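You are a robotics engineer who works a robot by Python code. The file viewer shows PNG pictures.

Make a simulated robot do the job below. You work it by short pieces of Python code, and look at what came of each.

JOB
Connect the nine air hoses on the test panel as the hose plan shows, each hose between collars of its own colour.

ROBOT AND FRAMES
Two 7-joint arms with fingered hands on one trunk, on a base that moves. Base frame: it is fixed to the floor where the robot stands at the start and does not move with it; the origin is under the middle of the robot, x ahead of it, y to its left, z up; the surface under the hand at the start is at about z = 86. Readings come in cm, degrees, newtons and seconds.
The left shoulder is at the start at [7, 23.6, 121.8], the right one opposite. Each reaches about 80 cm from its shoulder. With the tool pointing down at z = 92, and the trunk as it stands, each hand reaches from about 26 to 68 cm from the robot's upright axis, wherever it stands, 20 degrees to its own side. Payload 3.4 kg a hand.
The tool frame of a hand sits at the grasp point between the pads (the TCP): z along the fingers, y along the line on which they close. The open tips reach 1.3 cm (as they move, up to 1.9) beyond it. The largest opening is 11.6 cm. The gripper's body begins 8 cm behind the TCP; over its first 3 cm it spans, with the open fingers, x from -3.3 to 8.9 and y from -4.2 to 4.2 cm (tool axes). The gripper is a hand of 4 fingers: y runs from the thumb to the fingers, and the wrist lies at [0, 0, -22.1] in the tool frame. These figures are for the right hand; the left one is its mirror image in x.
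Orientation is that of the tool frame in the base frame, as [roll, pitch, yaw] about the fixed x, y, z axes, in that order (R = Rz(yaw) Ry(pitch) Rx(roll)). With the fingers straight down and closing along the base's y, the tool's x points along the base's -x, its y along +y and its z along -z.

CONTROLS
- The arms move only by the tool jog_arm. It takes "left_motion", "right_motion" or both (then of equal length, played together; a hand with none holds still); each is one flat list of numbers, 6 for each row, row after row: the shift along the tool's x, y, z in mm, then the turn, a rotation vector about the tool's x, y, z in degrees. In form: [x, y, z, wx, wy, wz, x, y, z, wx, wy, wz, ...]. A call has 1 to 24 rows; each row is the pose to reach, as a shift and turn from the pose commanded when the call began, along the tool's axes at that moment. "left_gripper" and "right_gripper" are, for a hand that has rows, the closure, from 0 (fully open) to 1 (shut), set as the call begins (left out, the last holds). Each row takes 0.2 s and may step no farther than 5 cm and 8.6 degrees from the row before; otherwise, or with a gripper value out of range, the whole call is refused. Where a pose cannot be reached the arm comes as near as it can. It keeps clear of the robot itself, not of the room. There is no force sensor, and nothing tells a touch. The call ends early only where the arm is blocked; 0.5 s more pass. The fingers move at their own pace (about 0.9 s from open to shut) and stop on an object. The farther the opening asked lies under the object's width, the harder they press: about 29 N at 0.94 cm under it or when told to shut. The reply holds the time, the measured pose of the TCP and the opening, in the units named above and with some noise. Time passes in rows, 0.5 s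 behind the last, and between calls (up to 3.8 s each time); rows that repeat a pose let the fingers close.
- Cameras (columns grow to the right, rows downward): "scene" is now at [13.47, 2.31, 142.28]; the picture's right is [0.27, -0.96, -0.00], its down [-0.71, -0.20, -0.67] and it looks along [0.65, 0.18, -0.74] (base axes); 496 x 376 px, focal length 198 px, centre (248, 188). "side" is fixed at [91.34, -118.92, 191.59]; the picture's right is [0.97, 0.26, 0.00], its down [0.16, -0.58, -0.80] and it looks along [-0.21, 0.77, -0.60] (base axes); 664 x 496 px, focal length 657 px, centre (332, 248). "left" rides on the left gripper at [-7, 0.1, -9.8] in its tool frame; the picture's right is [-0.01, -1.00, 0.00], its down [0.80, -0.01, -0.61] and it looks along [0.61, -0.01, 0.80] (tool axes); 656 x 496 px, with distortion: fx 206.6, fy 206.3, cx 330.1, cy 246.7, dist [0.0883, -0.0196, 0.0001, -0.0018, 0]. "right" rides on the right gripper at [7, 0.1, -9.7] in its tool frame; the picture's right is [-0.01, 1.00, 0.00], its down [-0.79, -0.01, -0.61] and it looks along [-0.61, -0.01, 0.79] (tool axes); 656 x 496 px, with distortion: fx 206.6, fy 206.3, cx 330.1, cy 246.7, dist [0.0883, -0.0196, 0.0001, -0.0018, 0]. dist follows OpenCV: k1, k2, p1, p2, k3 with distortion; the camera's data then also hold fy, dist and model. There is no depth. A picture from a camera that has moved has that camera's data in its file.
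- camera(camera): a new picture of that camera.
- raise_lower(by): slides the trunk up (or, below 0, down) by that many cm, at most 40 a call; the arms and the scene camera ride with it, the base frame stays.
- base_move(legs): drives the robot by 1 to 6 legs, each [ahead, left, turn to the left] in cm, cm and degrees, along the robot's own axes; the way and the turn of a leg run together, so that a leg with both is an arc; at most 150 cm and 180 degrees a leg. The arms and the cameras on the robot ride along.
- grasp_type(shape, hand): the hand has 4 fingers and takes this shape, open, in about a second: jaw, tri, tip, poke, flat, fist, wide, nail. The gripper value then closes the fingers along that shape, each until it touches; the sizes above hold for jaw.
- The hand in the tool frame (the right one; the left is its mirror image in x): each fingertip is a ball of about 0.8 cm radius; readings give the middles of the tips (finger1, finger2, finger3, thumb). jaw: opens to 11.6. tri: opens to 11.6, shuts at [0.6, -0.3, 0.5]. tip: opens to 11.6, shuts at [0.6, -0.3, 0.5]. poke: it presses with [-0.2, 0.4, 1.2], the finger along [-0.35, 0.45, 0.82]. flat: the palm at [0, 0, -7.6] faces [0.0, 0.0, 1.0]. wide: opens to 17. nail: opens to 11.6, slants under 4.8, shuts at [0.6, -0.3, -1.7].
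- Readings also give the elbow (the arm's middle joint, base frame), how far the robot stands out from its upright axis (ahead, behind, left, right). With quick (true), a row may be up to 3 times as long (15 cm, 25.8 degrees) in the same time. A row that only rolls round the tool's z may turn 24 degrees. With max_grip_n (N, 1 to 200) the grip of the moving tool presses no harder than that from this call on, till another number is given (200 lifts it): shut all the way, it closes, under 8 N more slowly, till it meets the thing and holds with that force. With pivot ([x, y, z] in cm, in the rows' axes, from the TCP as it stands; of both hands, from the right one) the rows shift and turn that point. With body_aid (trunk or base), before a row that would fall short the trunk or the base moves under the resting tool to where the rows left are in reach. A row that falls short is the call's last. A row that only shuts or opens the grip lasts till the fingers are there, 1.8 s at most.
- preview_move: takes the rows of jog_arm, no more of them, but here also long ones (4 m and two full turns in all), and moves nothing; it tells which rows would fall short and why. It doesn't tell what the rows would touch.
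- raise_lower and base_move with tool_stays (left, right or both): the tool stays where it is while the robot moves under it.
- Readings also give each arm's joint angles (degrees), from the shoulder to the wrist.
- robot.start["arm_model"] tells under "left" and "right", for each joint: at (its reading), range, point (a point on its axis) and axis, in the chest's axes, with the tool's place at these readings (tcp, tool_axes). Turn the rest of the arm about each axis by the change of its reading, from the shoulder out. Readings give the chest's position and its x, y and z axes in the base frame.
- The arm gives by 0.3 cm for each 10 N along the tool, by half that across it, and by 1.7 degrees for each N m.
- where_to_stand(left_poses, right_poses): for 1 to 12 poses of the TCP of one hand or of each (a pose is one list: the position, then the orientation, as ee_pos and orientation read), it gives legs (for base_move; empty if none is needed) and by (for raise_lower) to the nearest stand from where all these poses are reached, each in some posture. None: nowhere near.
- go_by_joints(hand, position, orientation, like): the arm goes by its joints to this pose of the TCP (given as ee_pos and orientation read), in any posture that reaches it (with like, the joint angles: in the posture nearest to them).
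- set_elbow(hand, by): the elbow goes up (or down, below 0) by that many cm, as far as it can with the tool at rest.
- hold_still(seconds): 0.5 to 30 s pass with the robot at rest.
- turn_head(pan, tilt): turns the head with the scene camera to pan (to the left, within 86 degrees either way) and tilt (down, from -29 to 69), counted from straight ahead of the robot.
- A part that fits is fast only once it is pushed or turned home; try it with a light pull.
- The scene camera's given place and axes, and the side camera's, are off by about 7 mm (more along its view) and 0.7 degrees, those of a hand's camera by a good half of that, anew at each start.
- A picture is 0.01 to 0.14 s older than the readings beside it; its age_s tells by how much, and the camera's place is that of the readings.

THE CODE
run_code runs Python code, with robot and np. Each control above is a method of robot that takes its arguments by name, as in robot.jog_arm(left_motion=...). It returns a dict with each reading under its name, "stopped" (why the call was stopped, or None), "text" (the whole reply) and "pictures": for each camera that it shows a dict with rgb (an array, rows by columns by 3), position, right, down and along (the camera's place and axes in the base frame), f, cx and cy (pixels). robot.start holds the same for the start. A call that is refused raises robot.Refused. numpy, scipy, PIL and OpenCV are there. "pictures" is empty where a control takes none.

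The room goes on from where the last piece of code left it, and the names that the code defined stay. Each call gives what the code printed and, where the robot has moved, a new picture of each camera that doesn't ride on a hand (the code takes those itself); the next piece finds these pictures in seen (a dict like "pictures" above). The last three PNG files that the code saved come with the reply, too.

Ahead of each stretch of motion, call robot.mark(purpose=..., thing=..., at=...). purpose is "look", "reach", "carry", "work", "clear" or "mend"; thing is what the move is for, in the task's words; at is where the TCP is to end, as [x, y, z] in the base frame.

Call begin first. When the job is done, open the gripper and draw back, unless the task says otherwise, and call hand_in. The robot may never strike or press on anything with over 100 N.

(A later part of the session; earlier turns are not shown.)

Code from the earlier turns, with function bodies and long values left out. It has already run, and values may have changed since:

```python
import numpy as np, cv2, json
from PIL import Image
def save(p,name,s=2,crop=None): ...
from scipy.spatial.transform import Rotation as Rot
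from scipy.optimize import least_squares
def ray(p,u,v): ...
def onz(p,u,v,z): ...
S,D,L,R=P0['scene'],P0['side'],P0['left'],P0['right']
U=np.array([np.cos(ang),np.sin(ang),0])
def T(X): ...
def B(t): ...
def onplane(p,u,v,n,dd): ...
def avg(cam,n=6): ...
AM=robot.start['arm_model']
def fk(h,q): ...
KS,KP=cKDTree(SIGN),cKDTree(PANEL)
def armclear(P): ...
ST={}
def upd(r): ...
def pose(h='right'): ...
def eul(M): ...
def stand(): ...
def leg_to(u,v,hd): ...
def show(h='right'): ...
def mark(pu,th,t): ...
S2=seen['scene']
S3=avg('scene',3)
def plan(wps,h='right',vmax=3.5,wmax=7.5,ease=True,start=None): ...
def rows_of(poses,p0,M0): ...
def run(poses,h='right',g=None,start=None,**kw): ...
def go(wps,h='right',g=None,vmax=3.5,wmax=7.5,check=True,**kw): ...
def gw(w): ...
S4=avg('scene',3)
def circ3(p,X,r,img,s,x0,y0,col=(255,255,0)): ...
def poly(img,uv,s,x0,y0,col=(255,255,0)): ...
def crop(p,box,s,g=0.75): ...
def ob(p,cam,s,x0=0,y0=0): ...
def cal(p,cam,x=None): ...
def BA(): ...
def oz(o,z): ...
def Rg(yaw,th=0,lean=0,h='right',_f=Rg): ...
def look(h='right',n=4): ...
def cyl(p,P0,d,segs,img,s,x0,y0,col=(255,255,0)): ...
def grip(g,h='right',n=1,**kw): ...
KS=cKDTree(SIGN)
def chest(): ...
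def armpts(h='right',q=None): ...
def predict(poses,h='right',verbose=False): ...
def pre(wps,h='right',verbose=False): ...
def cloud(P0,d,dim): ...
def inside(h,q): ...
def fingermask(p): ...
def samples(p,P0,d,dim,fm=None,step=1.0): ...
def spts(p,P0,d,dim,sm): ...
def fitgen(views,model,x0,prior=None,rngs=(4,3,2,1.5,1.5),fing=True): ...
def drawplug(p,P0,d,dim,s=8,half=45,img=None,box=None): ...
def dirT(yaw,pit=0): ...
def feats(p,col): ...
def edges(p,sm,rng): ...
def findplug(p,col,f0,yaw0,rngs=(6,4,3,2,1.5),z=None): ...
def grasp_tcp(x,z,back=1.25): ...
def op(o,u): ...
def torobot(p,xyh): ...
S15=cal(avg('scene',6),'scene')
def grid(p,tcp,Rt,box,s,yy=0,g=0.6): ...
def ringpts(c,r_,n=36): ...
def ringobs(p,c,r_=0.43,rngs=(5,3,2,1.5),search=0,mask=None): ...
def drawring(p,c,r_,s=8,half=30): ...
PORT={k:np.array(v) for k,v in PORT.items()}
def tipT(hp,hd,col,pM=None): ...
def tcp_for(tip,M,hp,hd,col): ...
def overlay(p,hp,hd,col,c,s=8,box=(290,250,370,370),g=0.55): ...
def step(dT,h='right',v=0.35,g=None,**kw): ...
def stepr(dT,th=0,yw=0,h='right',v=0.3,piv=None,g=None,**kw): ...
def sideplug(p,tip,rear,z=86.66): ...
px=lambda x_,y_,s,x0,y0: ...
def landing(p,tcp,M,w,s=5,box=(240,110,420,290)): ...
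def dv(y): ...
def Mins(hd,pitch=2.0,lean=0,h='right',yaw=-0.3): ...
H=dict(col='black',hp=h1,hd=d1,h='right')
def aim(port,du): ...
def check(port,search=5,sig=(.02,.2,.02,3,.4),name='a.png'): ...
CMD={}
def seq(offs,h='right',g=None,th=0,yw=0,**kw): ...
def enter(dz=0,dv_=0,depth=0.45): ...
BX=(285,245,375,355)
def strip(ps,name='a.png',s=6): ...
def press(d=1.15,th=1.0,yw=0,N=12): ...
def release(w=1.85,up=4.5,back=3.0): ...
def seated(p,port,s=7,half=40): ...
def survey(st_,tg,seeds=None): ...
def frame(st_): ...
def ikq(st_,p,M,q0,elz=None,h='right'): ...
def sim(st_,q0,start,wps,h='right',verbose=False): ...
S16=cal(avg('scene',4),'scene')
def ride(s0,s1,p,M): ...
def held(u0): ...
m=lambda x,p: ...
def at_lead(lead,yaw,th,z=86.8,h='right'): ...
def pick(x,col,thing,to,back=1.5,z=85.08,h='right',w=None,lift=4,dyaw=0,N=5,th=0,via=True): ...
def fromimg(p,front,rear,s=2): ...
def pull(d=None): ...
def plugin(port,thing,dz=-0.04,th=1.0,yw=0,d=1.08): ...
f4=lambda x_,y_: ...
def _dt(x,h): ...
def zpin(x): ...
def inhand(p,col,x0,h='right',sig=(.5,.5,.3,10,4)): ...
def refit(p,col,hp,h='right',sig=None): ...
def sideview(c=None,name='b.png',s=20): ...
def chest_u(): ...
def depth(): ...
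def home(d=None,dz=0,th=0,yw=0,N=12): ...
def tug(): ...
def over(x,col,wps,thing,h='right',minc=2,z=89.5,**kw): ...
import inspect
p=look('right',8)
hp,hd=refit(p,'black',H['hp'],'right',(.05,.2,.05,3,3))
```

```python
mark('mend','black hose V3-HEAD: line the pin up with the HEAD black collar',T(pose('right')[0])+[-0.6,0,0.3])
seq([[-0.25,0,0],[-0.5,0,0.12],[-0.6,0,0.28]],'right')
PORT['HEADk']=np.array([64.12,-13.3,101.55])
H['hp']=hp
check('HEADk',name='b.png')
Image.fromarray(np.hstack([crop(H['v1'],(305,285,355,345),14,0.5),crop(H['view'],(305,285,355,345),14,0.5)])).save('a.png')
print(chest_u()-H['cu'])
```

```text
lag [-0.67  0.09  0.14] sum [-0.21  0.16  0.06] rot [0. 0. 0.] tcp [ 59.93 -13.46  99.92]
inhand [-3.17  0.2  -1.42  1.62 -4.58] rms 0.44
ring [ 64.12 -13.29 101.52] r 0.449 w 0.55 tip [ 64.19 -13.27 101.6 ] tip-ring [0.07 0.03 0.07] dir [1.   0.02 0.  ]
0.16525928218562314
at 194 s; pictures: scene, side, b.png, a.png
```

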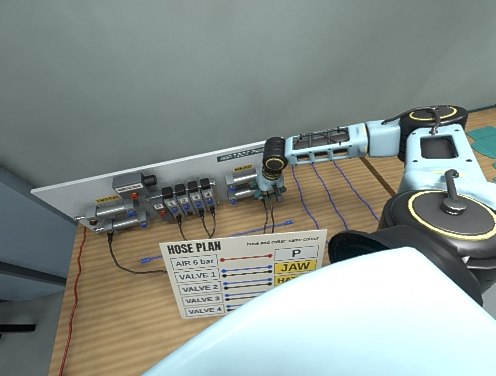

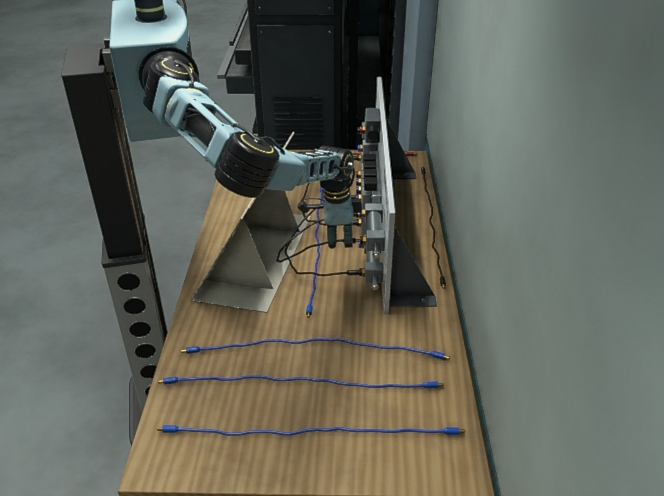

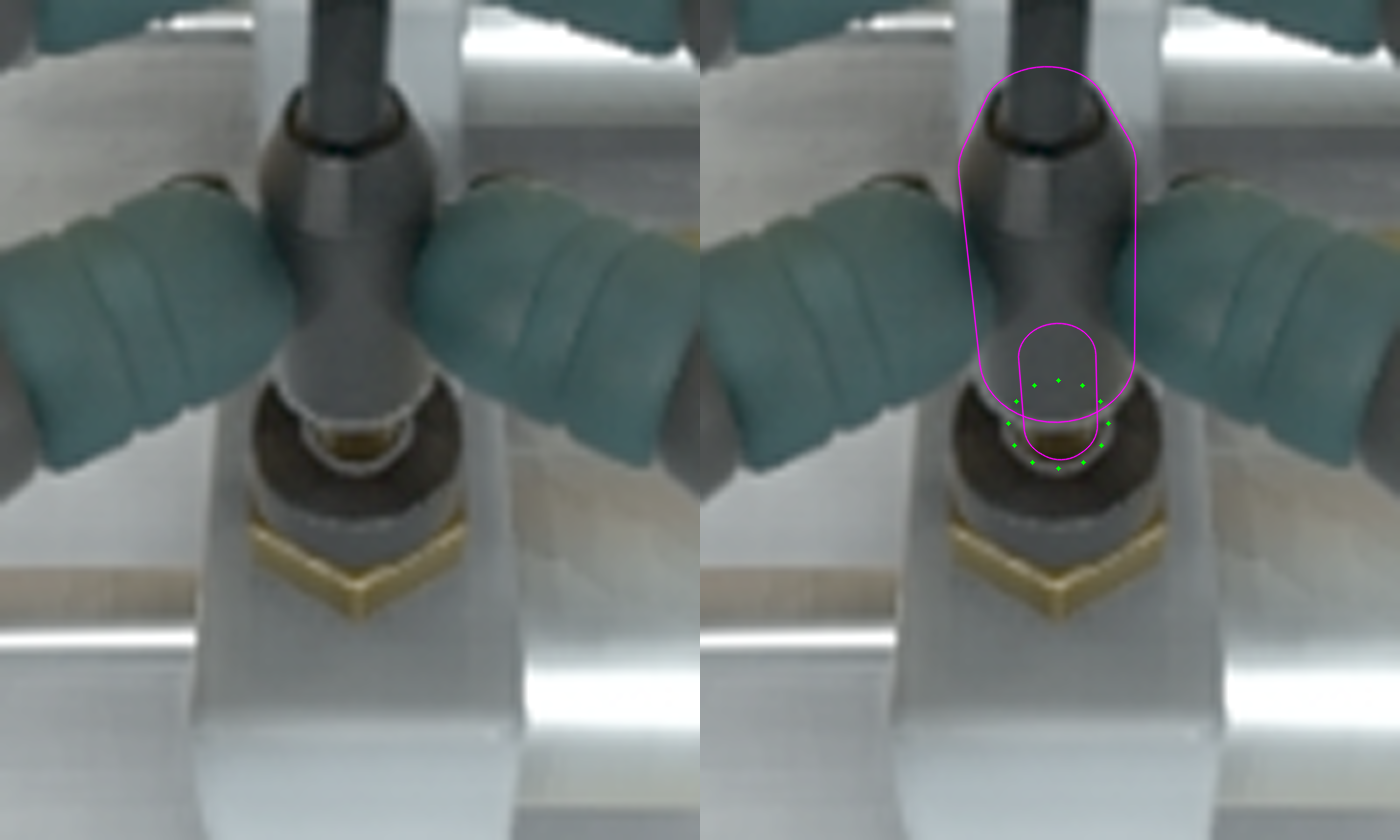

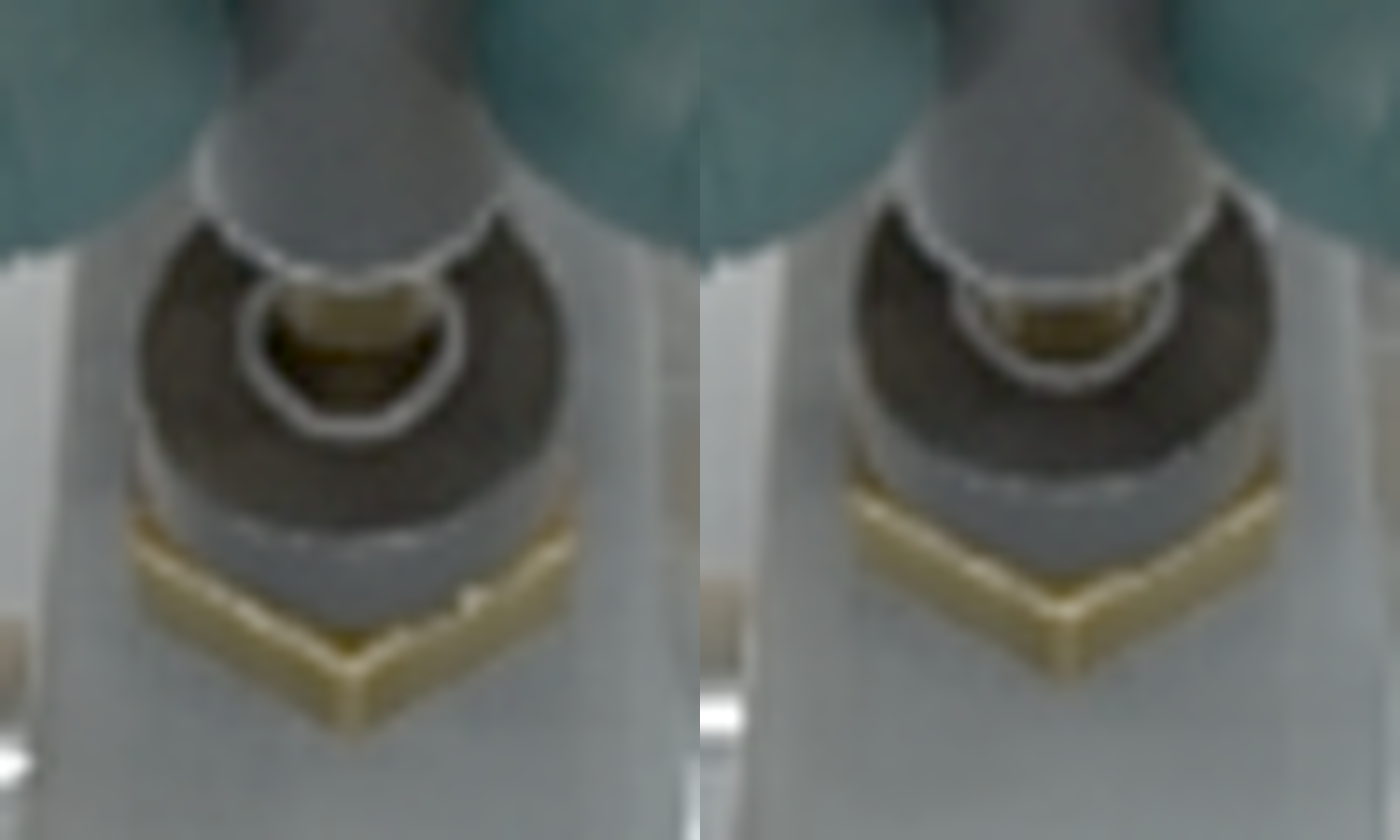

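```python
mark('work','black hose V3-HEAD: plug into HEAD black collar',T(pose('right')[0])+[1.2,0,0])
CMD['lag']=np.zeros(3); H['cu']=chest_u()
seq([[0.12,0,0],[0.3,0,0],[0.5,0,0]],'right',th=1.0)
H['v1']=look('right'); print(depth(),chest_u()-H['cu'])
strip([H['view'],H['v1']]); sideview()
```

```text
lag [ 0.26 -0.09 -0.21] sum [ 0.26 -0.09 -0.21] rot [-0.1  0.3 -0.1] tcp [ 60.2  -13.37 100.08]
0.3182983075039232 -0.17035732912235346
at 195 s; pictures: scene, side, a.png, b.png
```

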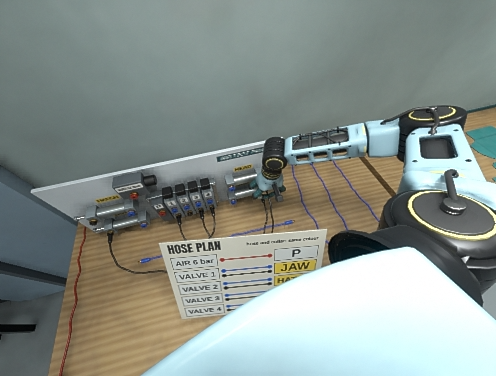

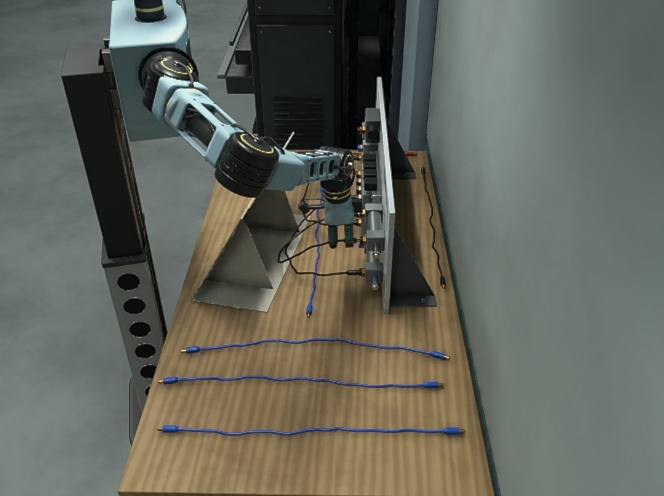

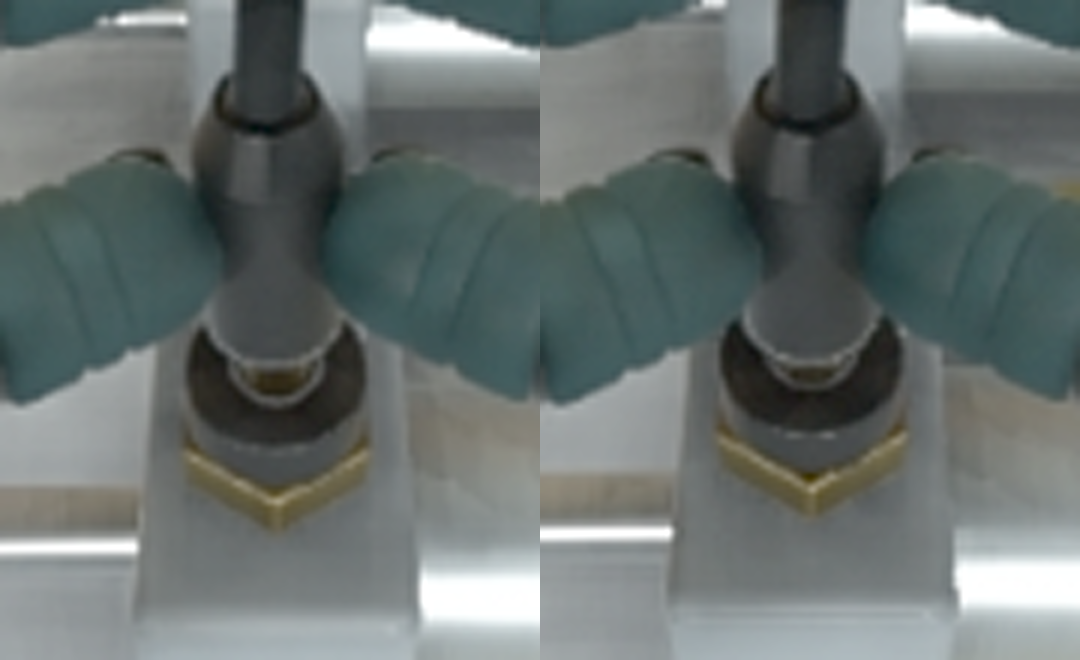

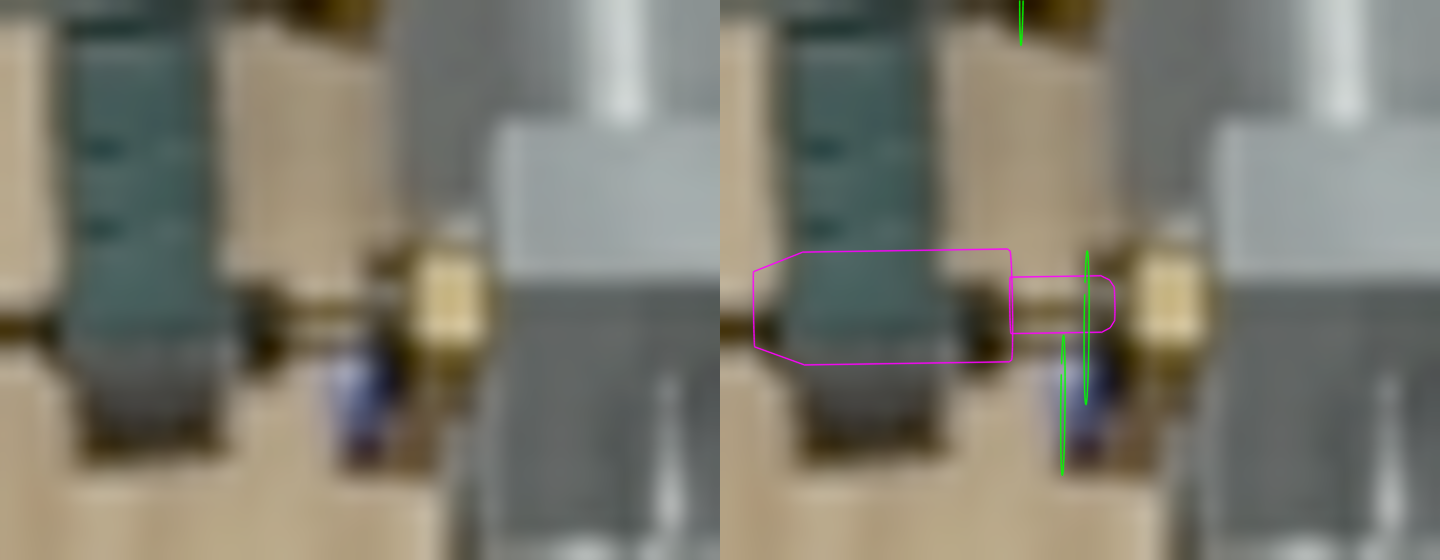

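```python
H['cu']=chest_u()+0.05
home(dz=-0.03)
strip([H['v1'],H['v2']]); sideview()
```

```text
lag [ 0.52 -0.08 -0.04] sum [ 0.78 -0.17 -0.25] rot [-0.2 -0.3 -0. ] tcp [ 61.02 -13.29 100.09]
depth 1.12 trunk -0.28
at 196 s; pictures: scene, side, a.png, b.png
```

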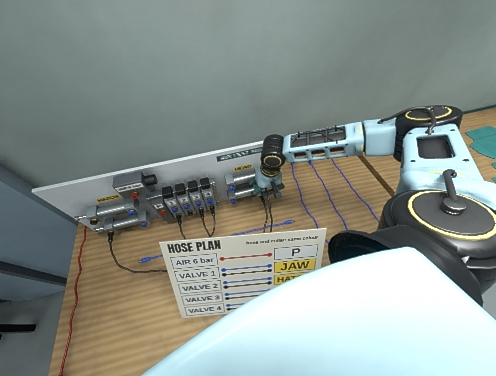

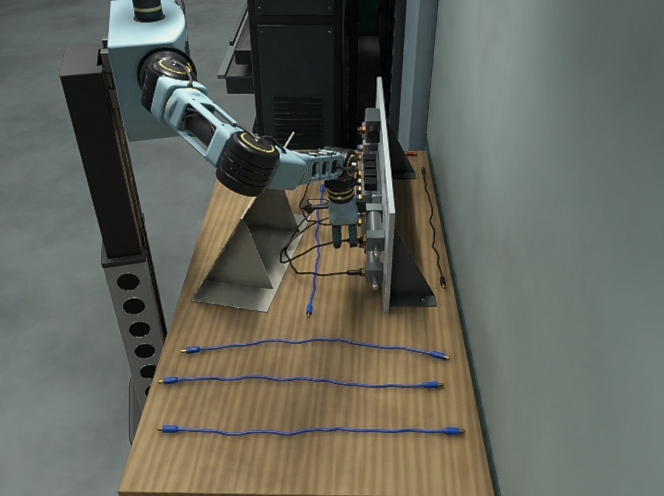

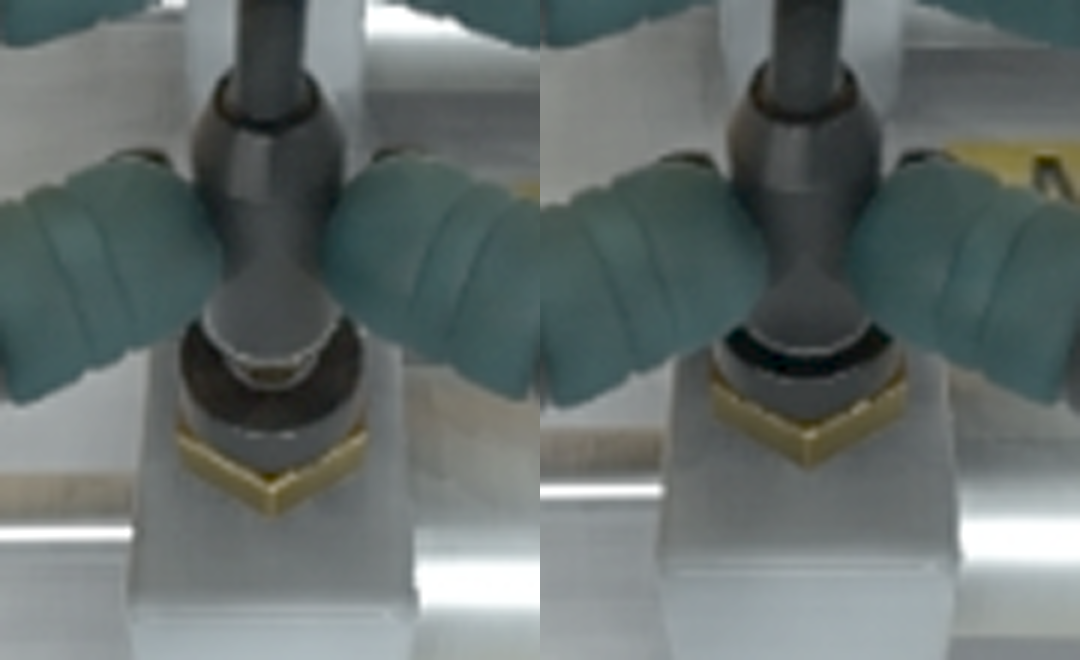

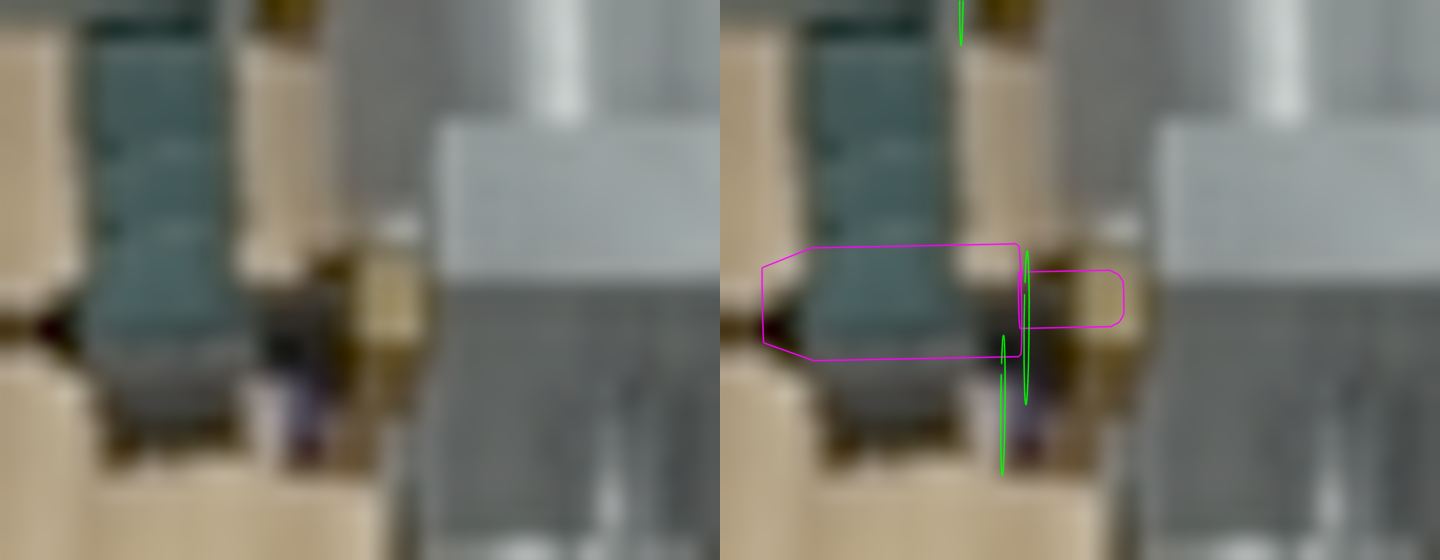

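```python
ok=tug(); print(ok)
if ok:
    mark('clear','black hose V3-HEAD',T(pose('right')[0])+[-3,0,4.5]); release()
    Image.fromarray(np.hstack([crop(H['v3'],BX,6,0.55),cv2.resize(seated(H['v4'],'HEADk'),(640,640))[:crop(H['v3'],BX,6,0.55).shape[0]]] if crop(H['v3'],BX,6,0.55).shape[0]<=640 else [cv2.resize(crop(H['v3'],BX,6,0.55),(540,640)),cv2.resize(seated(H['v4'],'HEADk'),(640,640))])).save('a.png')
    save(H['v4'],'b.png') if 'save' in globals() else None
show('right'); print(stand())
```

```text
lag [-0.89  0.07  0.03] sum [-0.11 -0.1  -0.22] rot [-0.   0.1  0. ] tcp [ 60.85 -13.36 100.06]
gave 0.16 trunk 0.1
True
t 199.5 right tcp(T) [ 57.61 -13.37 104.68] w 1.85 q [ 71.  76. -95. 124.  67. -71. -23.] el [ 41. -38. 136.] stand [ 13.    5.7  14.8 139.4]
(np.float64(12.986911981320308), np.float64(5.704859085852958), np.float64(14.830000000000002), 139.36)
at 200 s; pictures: scene, side, a.png, b.png
```

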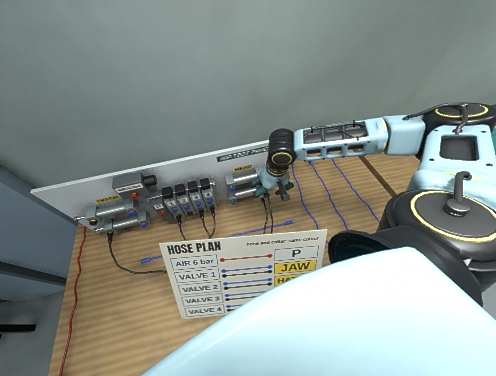

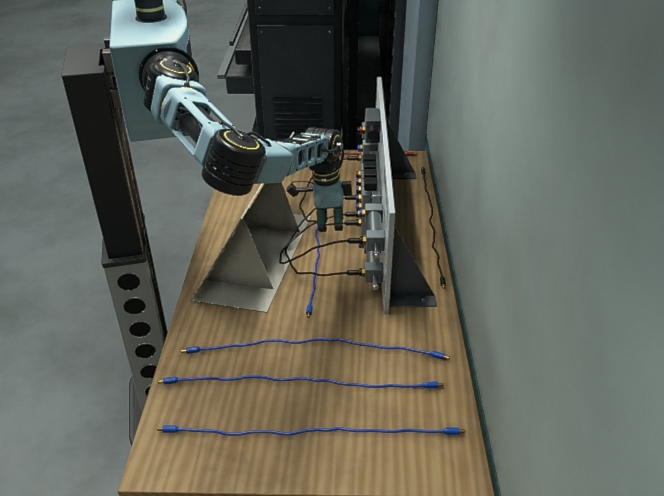

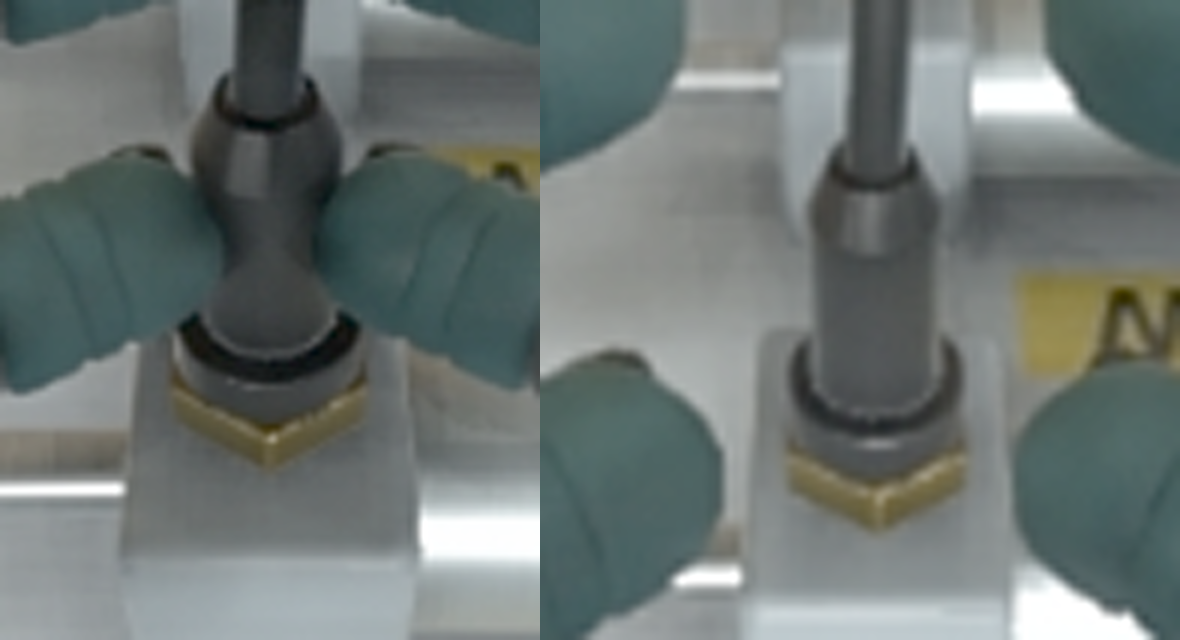

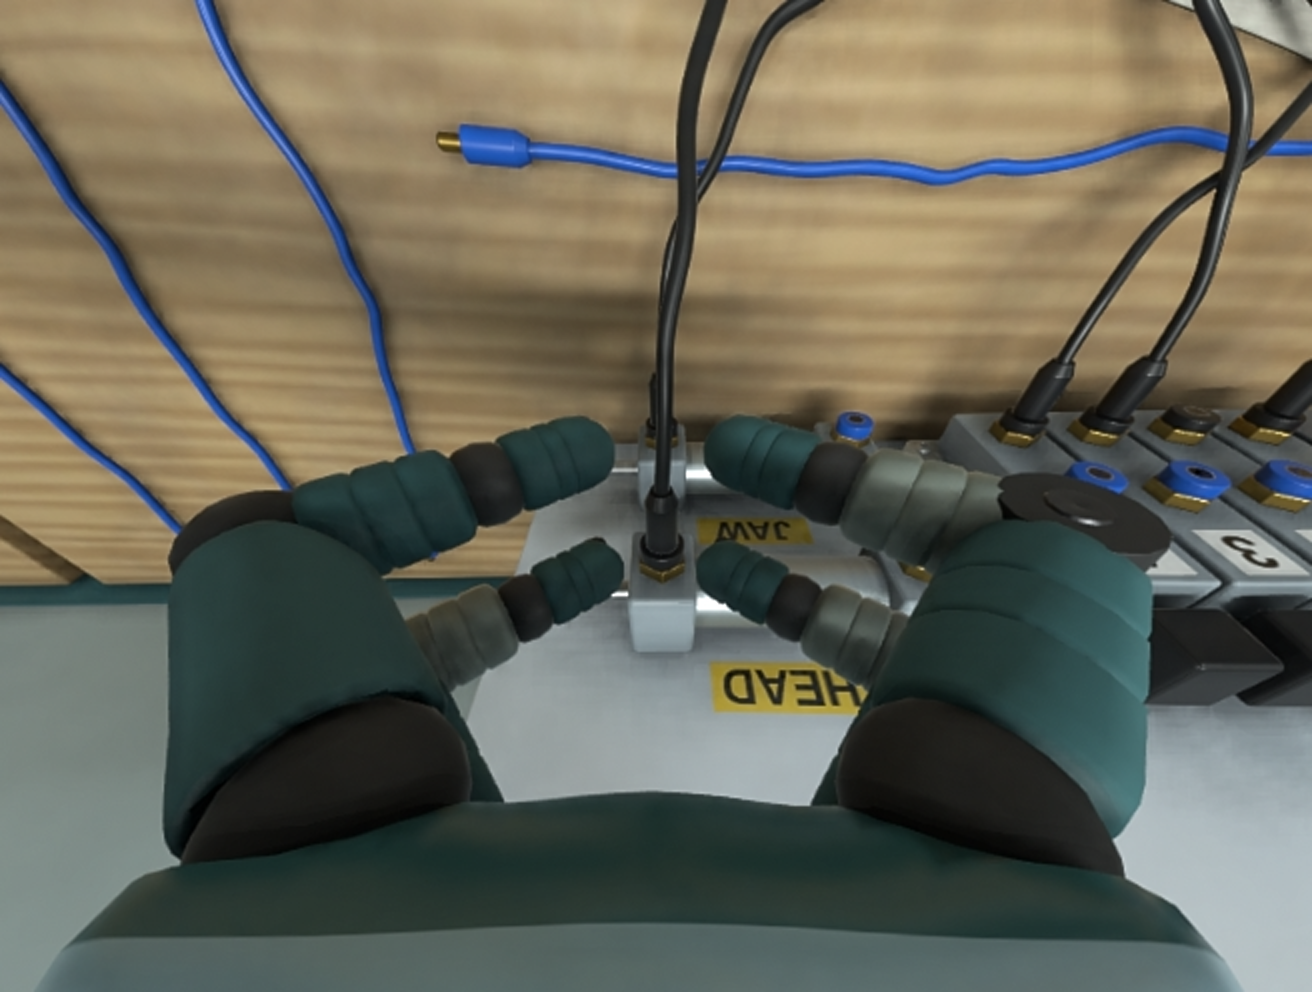

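```python
D16=cal(avg('side',12),'side')
Image.fromarray(crop(D16,(340,130,500,350),5,0.7)).save('a.png')
```

```text
at 200 s; pictures: a.png
```

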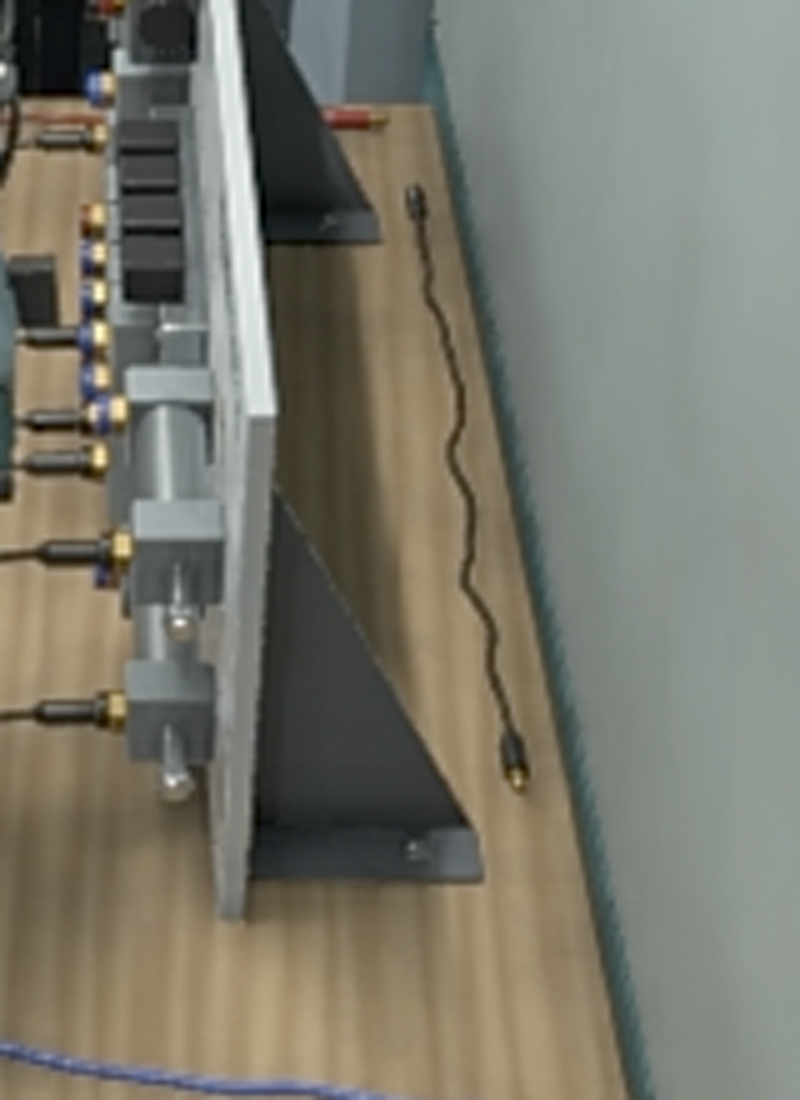

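```python
ph=look('right',8)
Image.fromarray(crop(ph,(0,260,120,340),10,0.7)).save('a.png')
Image.fromarray(crop(D16,(430,260,490,350),10,0.7)).save('b.png')
for n,xy in dict(gus_top=(275,487),gus_low=(476,828),foot_c=(483,880),foot_f=(250,878),ptop=(275,415),tip=(517,790),rear=(510,730)).items():
    q=px(*xy,5,340,130); print(n,T(onz(D16,*q,86.3)).round(1),T(onplane(D16,*q,U,71.5)).round(1))
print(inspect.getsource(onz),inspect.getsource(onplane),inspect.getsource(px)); print(T(ph['position']),T(D16['position']))
print(AM['right']['range'],np.round(AM['right']['point'],1),AM['right']['tcp'])
print(KP.data.min(0),KP.data.max(0),KS.data.min(0),KS.data.max(0))
```

```text
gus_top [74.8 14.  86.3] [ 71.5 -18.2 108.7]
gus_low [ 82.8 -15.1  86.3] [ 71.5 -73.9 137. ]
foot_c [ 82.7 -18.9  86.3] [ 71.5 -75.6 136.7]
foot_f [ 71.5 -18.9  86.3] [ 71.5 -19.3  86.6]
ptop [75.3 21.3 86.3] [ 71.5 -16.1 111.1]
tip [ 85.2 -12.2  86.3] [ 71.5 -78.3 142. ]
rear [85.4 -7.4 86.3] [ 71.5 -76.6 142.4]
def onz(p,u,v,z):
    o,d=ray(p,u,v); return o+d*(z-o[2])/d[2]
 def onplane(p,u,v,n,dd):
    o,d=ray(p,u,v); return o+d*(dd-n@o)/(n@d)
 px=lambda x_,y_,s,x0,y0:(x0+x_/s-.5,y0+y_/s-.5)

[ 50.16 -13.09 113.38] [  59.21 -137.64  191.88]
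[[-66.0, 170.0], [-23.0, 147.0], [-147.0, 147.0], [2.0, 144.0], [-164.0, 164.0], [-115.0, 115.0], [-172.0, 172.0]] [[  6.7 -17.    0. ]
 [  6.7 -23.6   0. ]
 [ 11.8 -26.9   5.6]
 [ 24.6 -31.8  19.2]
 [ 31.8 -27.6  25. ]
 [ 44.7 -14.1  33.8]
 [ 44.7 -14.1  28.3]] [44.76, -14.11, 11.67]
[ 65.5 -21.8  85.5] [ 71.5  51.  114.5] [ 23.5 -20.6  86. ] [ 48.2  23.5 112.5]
at 200 s; pictures: a.png, b.png
```

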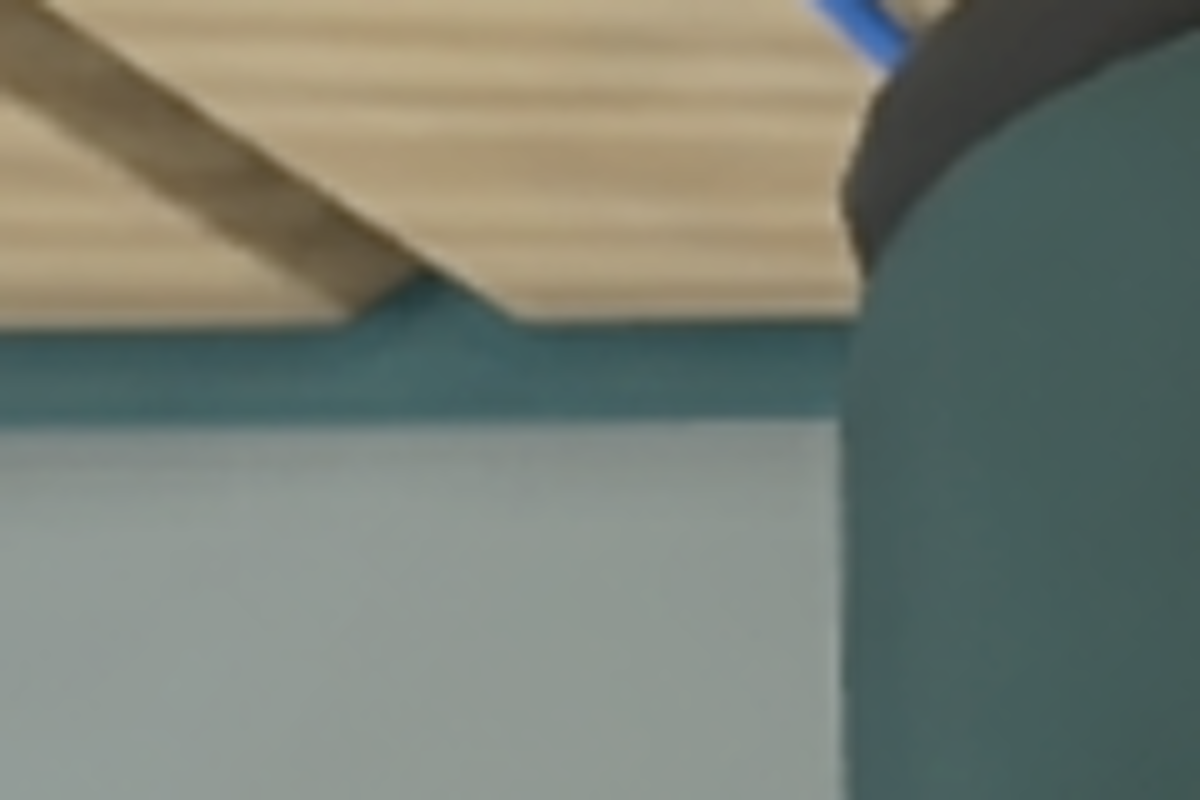

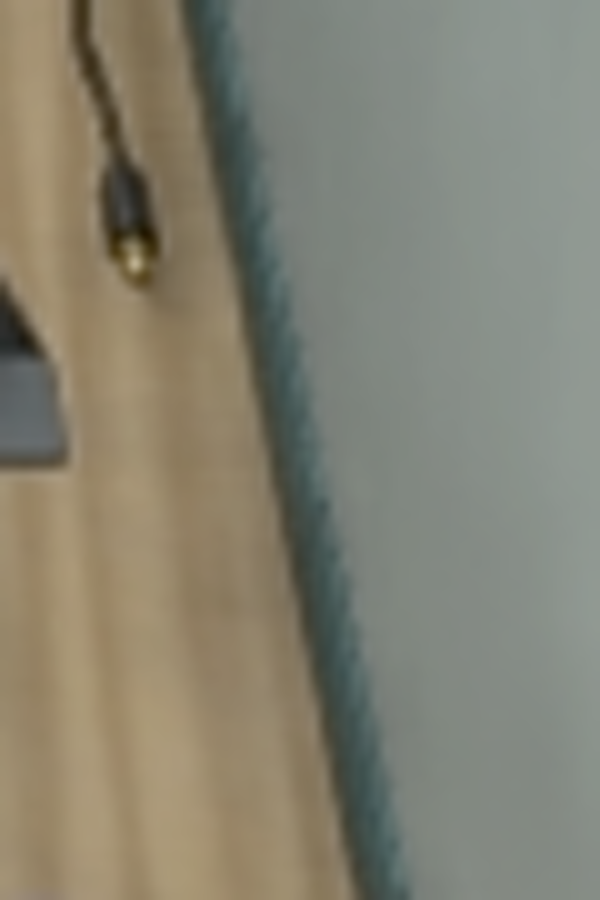

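```python
def uz(pa,a,pb,b):
    oa,da=[T(x) for x in ray(pa,*a)]; ob,db=[T(x) for x in ray(pb,*b)]
    s=np.linalg.solve(np.c_[da[[0,2]],-db[[0,2]]],(ob-oa)[[0,2]]); return (oa+s[0]*da)[[0,2]]
print('table edge',uz(ph,px(700,320,10,0,260),D16,px(272,450,10,430,260)))
print('rail top',uz(ph,px(700,420,10,0,260),D16,px(322,450,10,430,260)))
print(sideplug(D16,px(135,275,10,430,260),px(122,165,10,430,260)))
print(ST['right_fingertips']); print(ST['robot stands out'] if 'robot stands out' in ST else [k for k in ST])
Image.fromarray(crop(cal(avg('scene',6),'scene'),(230,110,330,220),9,0.8)).save('a.png')
Image.fromarray(crop(D16,(280,120,380,250),8,0.7)).save('b.png')
```

```text
table edge [87.88 85.83]
rail top [88.53 87.8 ]
[ 85.21 -11.15 -92.63]
[[1.94, 1.83, -1.69], [-1.95, 1.71, -1.68], [-1.94, -1.76, -1.68], [1.87, -1.81, -1.64]]
['stopped', 'time_s', 'left_ee_pos', 'left_orientation', 'left_width', 'left_shape', 'left_fingertips', 'left_joint angles', 'left_elbow', 'right_ee_pos', 'right_orientation', 'right_width', 'right_shape', 'right_fingertips', 'right_joint angles', 'right_elbow', 'trunk travel left (down, up)', 'robot x, y, heading', 'stands out', 'chest position', 'chest axes', 'head pan, tilt', 'arm_model', "right joints allow a turn about the tool's z of"]
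at 200 s; pictures: a.png, b.png
```

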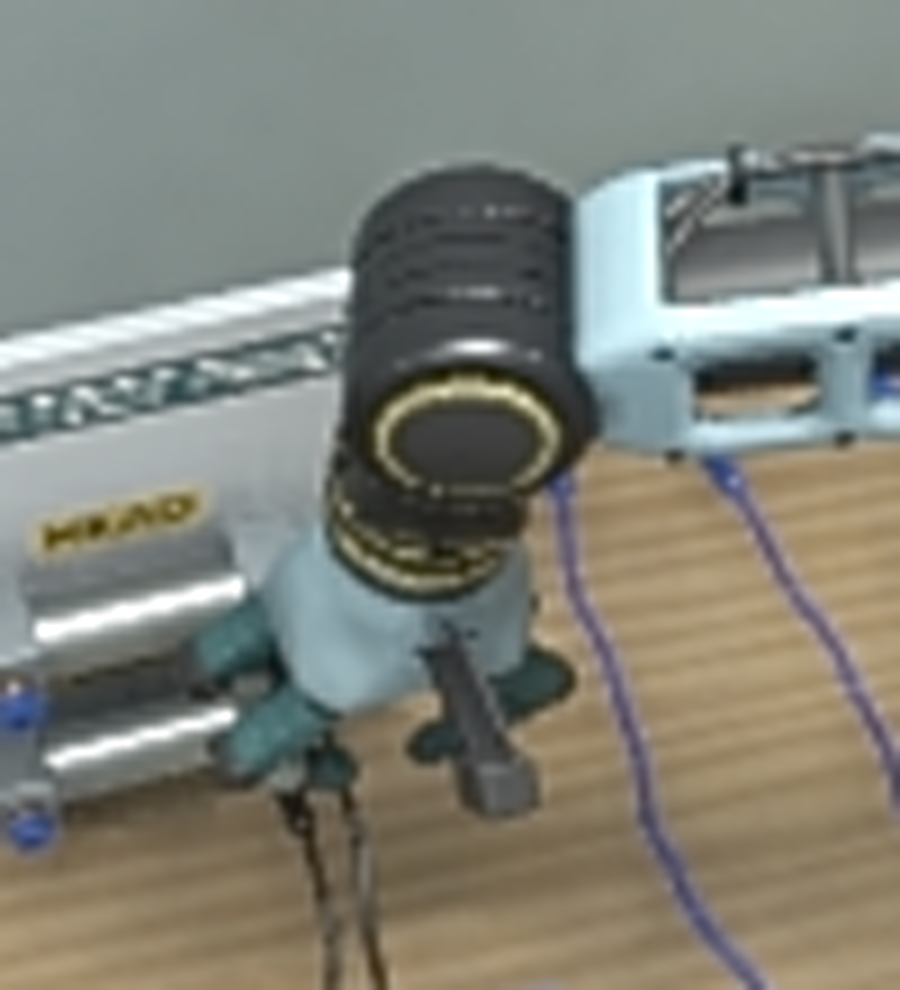

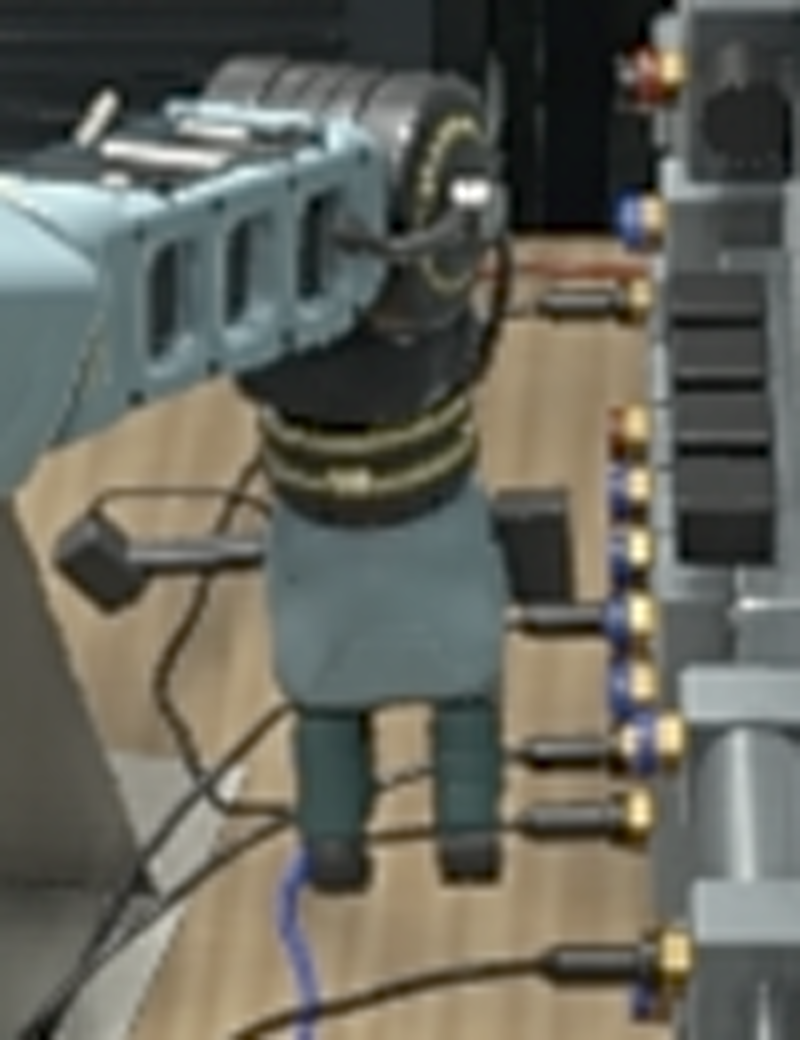

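```python
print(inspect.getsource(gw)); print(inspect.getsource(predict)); print(ST['trunk travel left (down, up)'],ST['stands out'])
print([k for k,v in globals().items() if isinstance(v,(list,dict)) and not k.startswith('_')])
tg=B([80.3,-7.9,85.0]); Mt=Rg(-90)
def topelbow(st_,p,M,q0):
    c,Rc=frame(st_); lo,hi=np.array(AM['right']['range']).T
    def f(q):
        pp,Rm,P=fk('right',q); cl=armclear(T(P@Rc.T+c)); return np.r_[5*(pp-Rc.T@(p-c)),100*Rot.from_matrix(Rm@(Rc.T@M).T).as_rotvec(),0.15*max(0,8-cl[1]),0.001*(q-q0)]
    s=least_squares(f,q0,bounds=(lo,hi),max_nfev=80,diff_step=1e-3); P=T(fk('right',s.x)[2]@Rc.T+c); return s.x,np.linalg.norm(s.fun[:6])/5,P,armclear(P)
for v0 in (-20,-10,0,10):
    for zc in (128,132,136):
        st_=(17.5,v0,35,zc); q,e,P,cl=topelbow(st_,tg,Mt,np.array([80,70,-60,50,50,-40,80.]))
        print(st_,q.round(0),round(e,2),'sh',P[1].round(0),'el',P[3].round(0),np.round(cl,1))
```

```text
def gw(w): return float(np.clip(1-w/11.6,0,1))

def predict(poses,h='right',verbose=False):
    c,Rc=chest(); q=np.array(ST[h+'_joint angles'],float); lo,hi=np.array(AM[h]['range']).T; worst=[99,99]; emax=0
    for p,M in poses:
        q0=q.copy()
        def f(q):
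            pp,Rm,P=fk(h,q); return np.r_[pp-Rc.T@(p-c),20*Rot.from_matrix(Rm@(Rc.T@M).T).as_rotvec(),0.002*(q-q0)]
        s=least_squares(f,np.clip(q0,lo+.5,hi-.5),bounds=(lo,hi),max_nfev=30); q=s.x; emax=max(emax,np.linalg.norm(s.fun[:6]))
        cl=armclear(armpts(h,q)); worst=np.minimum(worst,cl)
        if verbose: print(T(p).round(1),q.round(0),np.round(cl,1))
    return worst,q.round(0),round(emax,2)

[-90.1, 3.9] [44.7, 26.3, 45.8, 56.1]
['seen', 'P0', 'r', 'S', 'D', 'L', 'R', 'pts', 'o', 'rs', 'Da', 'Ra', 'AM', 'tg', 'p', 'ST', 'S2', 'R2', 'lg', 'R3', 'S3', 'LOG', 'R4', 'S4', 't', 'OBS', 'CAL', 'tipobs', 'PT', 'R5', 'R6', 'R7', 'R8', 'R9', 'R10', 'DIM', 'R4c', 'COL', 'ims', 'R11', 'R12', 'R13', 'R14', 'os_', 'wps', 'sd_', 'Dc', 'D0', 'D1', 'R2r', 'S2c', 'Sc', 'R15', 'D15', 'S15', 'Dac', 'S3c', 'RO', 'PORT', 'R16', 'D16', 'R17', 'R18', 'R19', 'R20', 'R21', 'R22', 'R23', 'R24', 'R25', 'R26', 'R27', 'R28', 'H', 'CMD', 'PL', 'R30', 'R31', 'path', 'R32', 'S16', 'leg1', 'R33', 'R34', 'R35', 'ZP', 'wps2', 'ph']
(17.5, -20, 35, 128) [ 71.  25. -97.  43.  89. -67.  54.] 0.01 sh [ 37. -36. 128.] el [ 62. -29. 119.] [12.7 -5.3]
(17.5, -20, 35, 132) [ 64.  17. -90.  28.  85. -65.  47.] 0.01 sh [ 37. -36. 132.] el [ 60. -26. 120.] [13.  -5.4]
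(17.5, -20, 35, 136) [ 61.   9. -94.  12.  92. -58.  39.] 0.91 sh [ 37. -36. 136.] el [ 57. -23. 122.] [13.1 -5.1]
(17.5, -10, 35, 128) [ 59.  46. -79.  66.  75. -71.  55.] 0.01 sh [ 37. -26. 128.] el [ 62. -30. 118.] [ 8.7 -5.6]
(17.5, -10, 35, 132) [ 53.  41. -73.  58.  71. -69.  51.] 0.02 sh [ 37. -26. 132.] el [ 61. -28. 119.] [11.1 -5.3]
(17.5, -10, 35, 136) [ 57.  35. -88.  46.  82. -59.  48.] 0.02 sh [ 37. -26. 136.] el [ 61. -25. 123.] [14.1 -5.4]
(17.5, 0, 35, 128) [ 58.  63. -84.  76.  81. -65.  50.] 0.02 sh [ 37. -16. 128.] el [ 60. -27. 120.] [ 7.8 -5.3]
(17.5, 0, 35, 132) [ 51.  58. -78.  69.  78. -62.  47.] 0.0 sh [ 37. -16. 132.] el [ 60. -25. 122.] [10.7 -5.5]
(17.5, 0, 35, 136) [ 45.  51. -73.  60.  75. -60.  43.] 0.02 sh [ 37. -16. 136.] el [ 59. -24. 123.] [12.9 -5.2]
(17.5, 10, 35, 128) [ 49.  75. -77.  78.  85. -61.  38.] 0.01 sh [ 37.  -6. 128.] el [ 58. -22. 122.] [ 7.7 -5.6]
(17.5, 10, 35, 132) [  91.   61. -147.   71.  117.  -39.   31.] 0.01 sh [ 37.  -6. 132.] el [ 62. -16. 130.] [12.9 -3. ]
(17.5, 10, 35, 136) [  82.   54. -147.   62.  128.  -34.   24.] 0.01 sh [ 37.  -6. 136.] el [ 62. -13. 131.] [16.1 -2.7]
at 200 s; pictures: none, as the robot has not moved
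```

```python
pl=robot.camera(camera='left')['pictures']['left']
Image.fromarray(np.hstack([pl['rgb'],L['rgb']])).save('a.png')
Image.fromarray(np.vstack([np.hstack([S['rgb'],S2['rgb'],S3['rgb']]),np.hstack([S4['rgb'],S15['rgb'],S16['rgb']])]).astype(np.uint8)).save('b.png')
Image.fromarray(crop(D16,(160,0,460,200),4,0.6)).save('c.png')
```

```text
at 200 s; pictures: a.png, b.png, c.png
```

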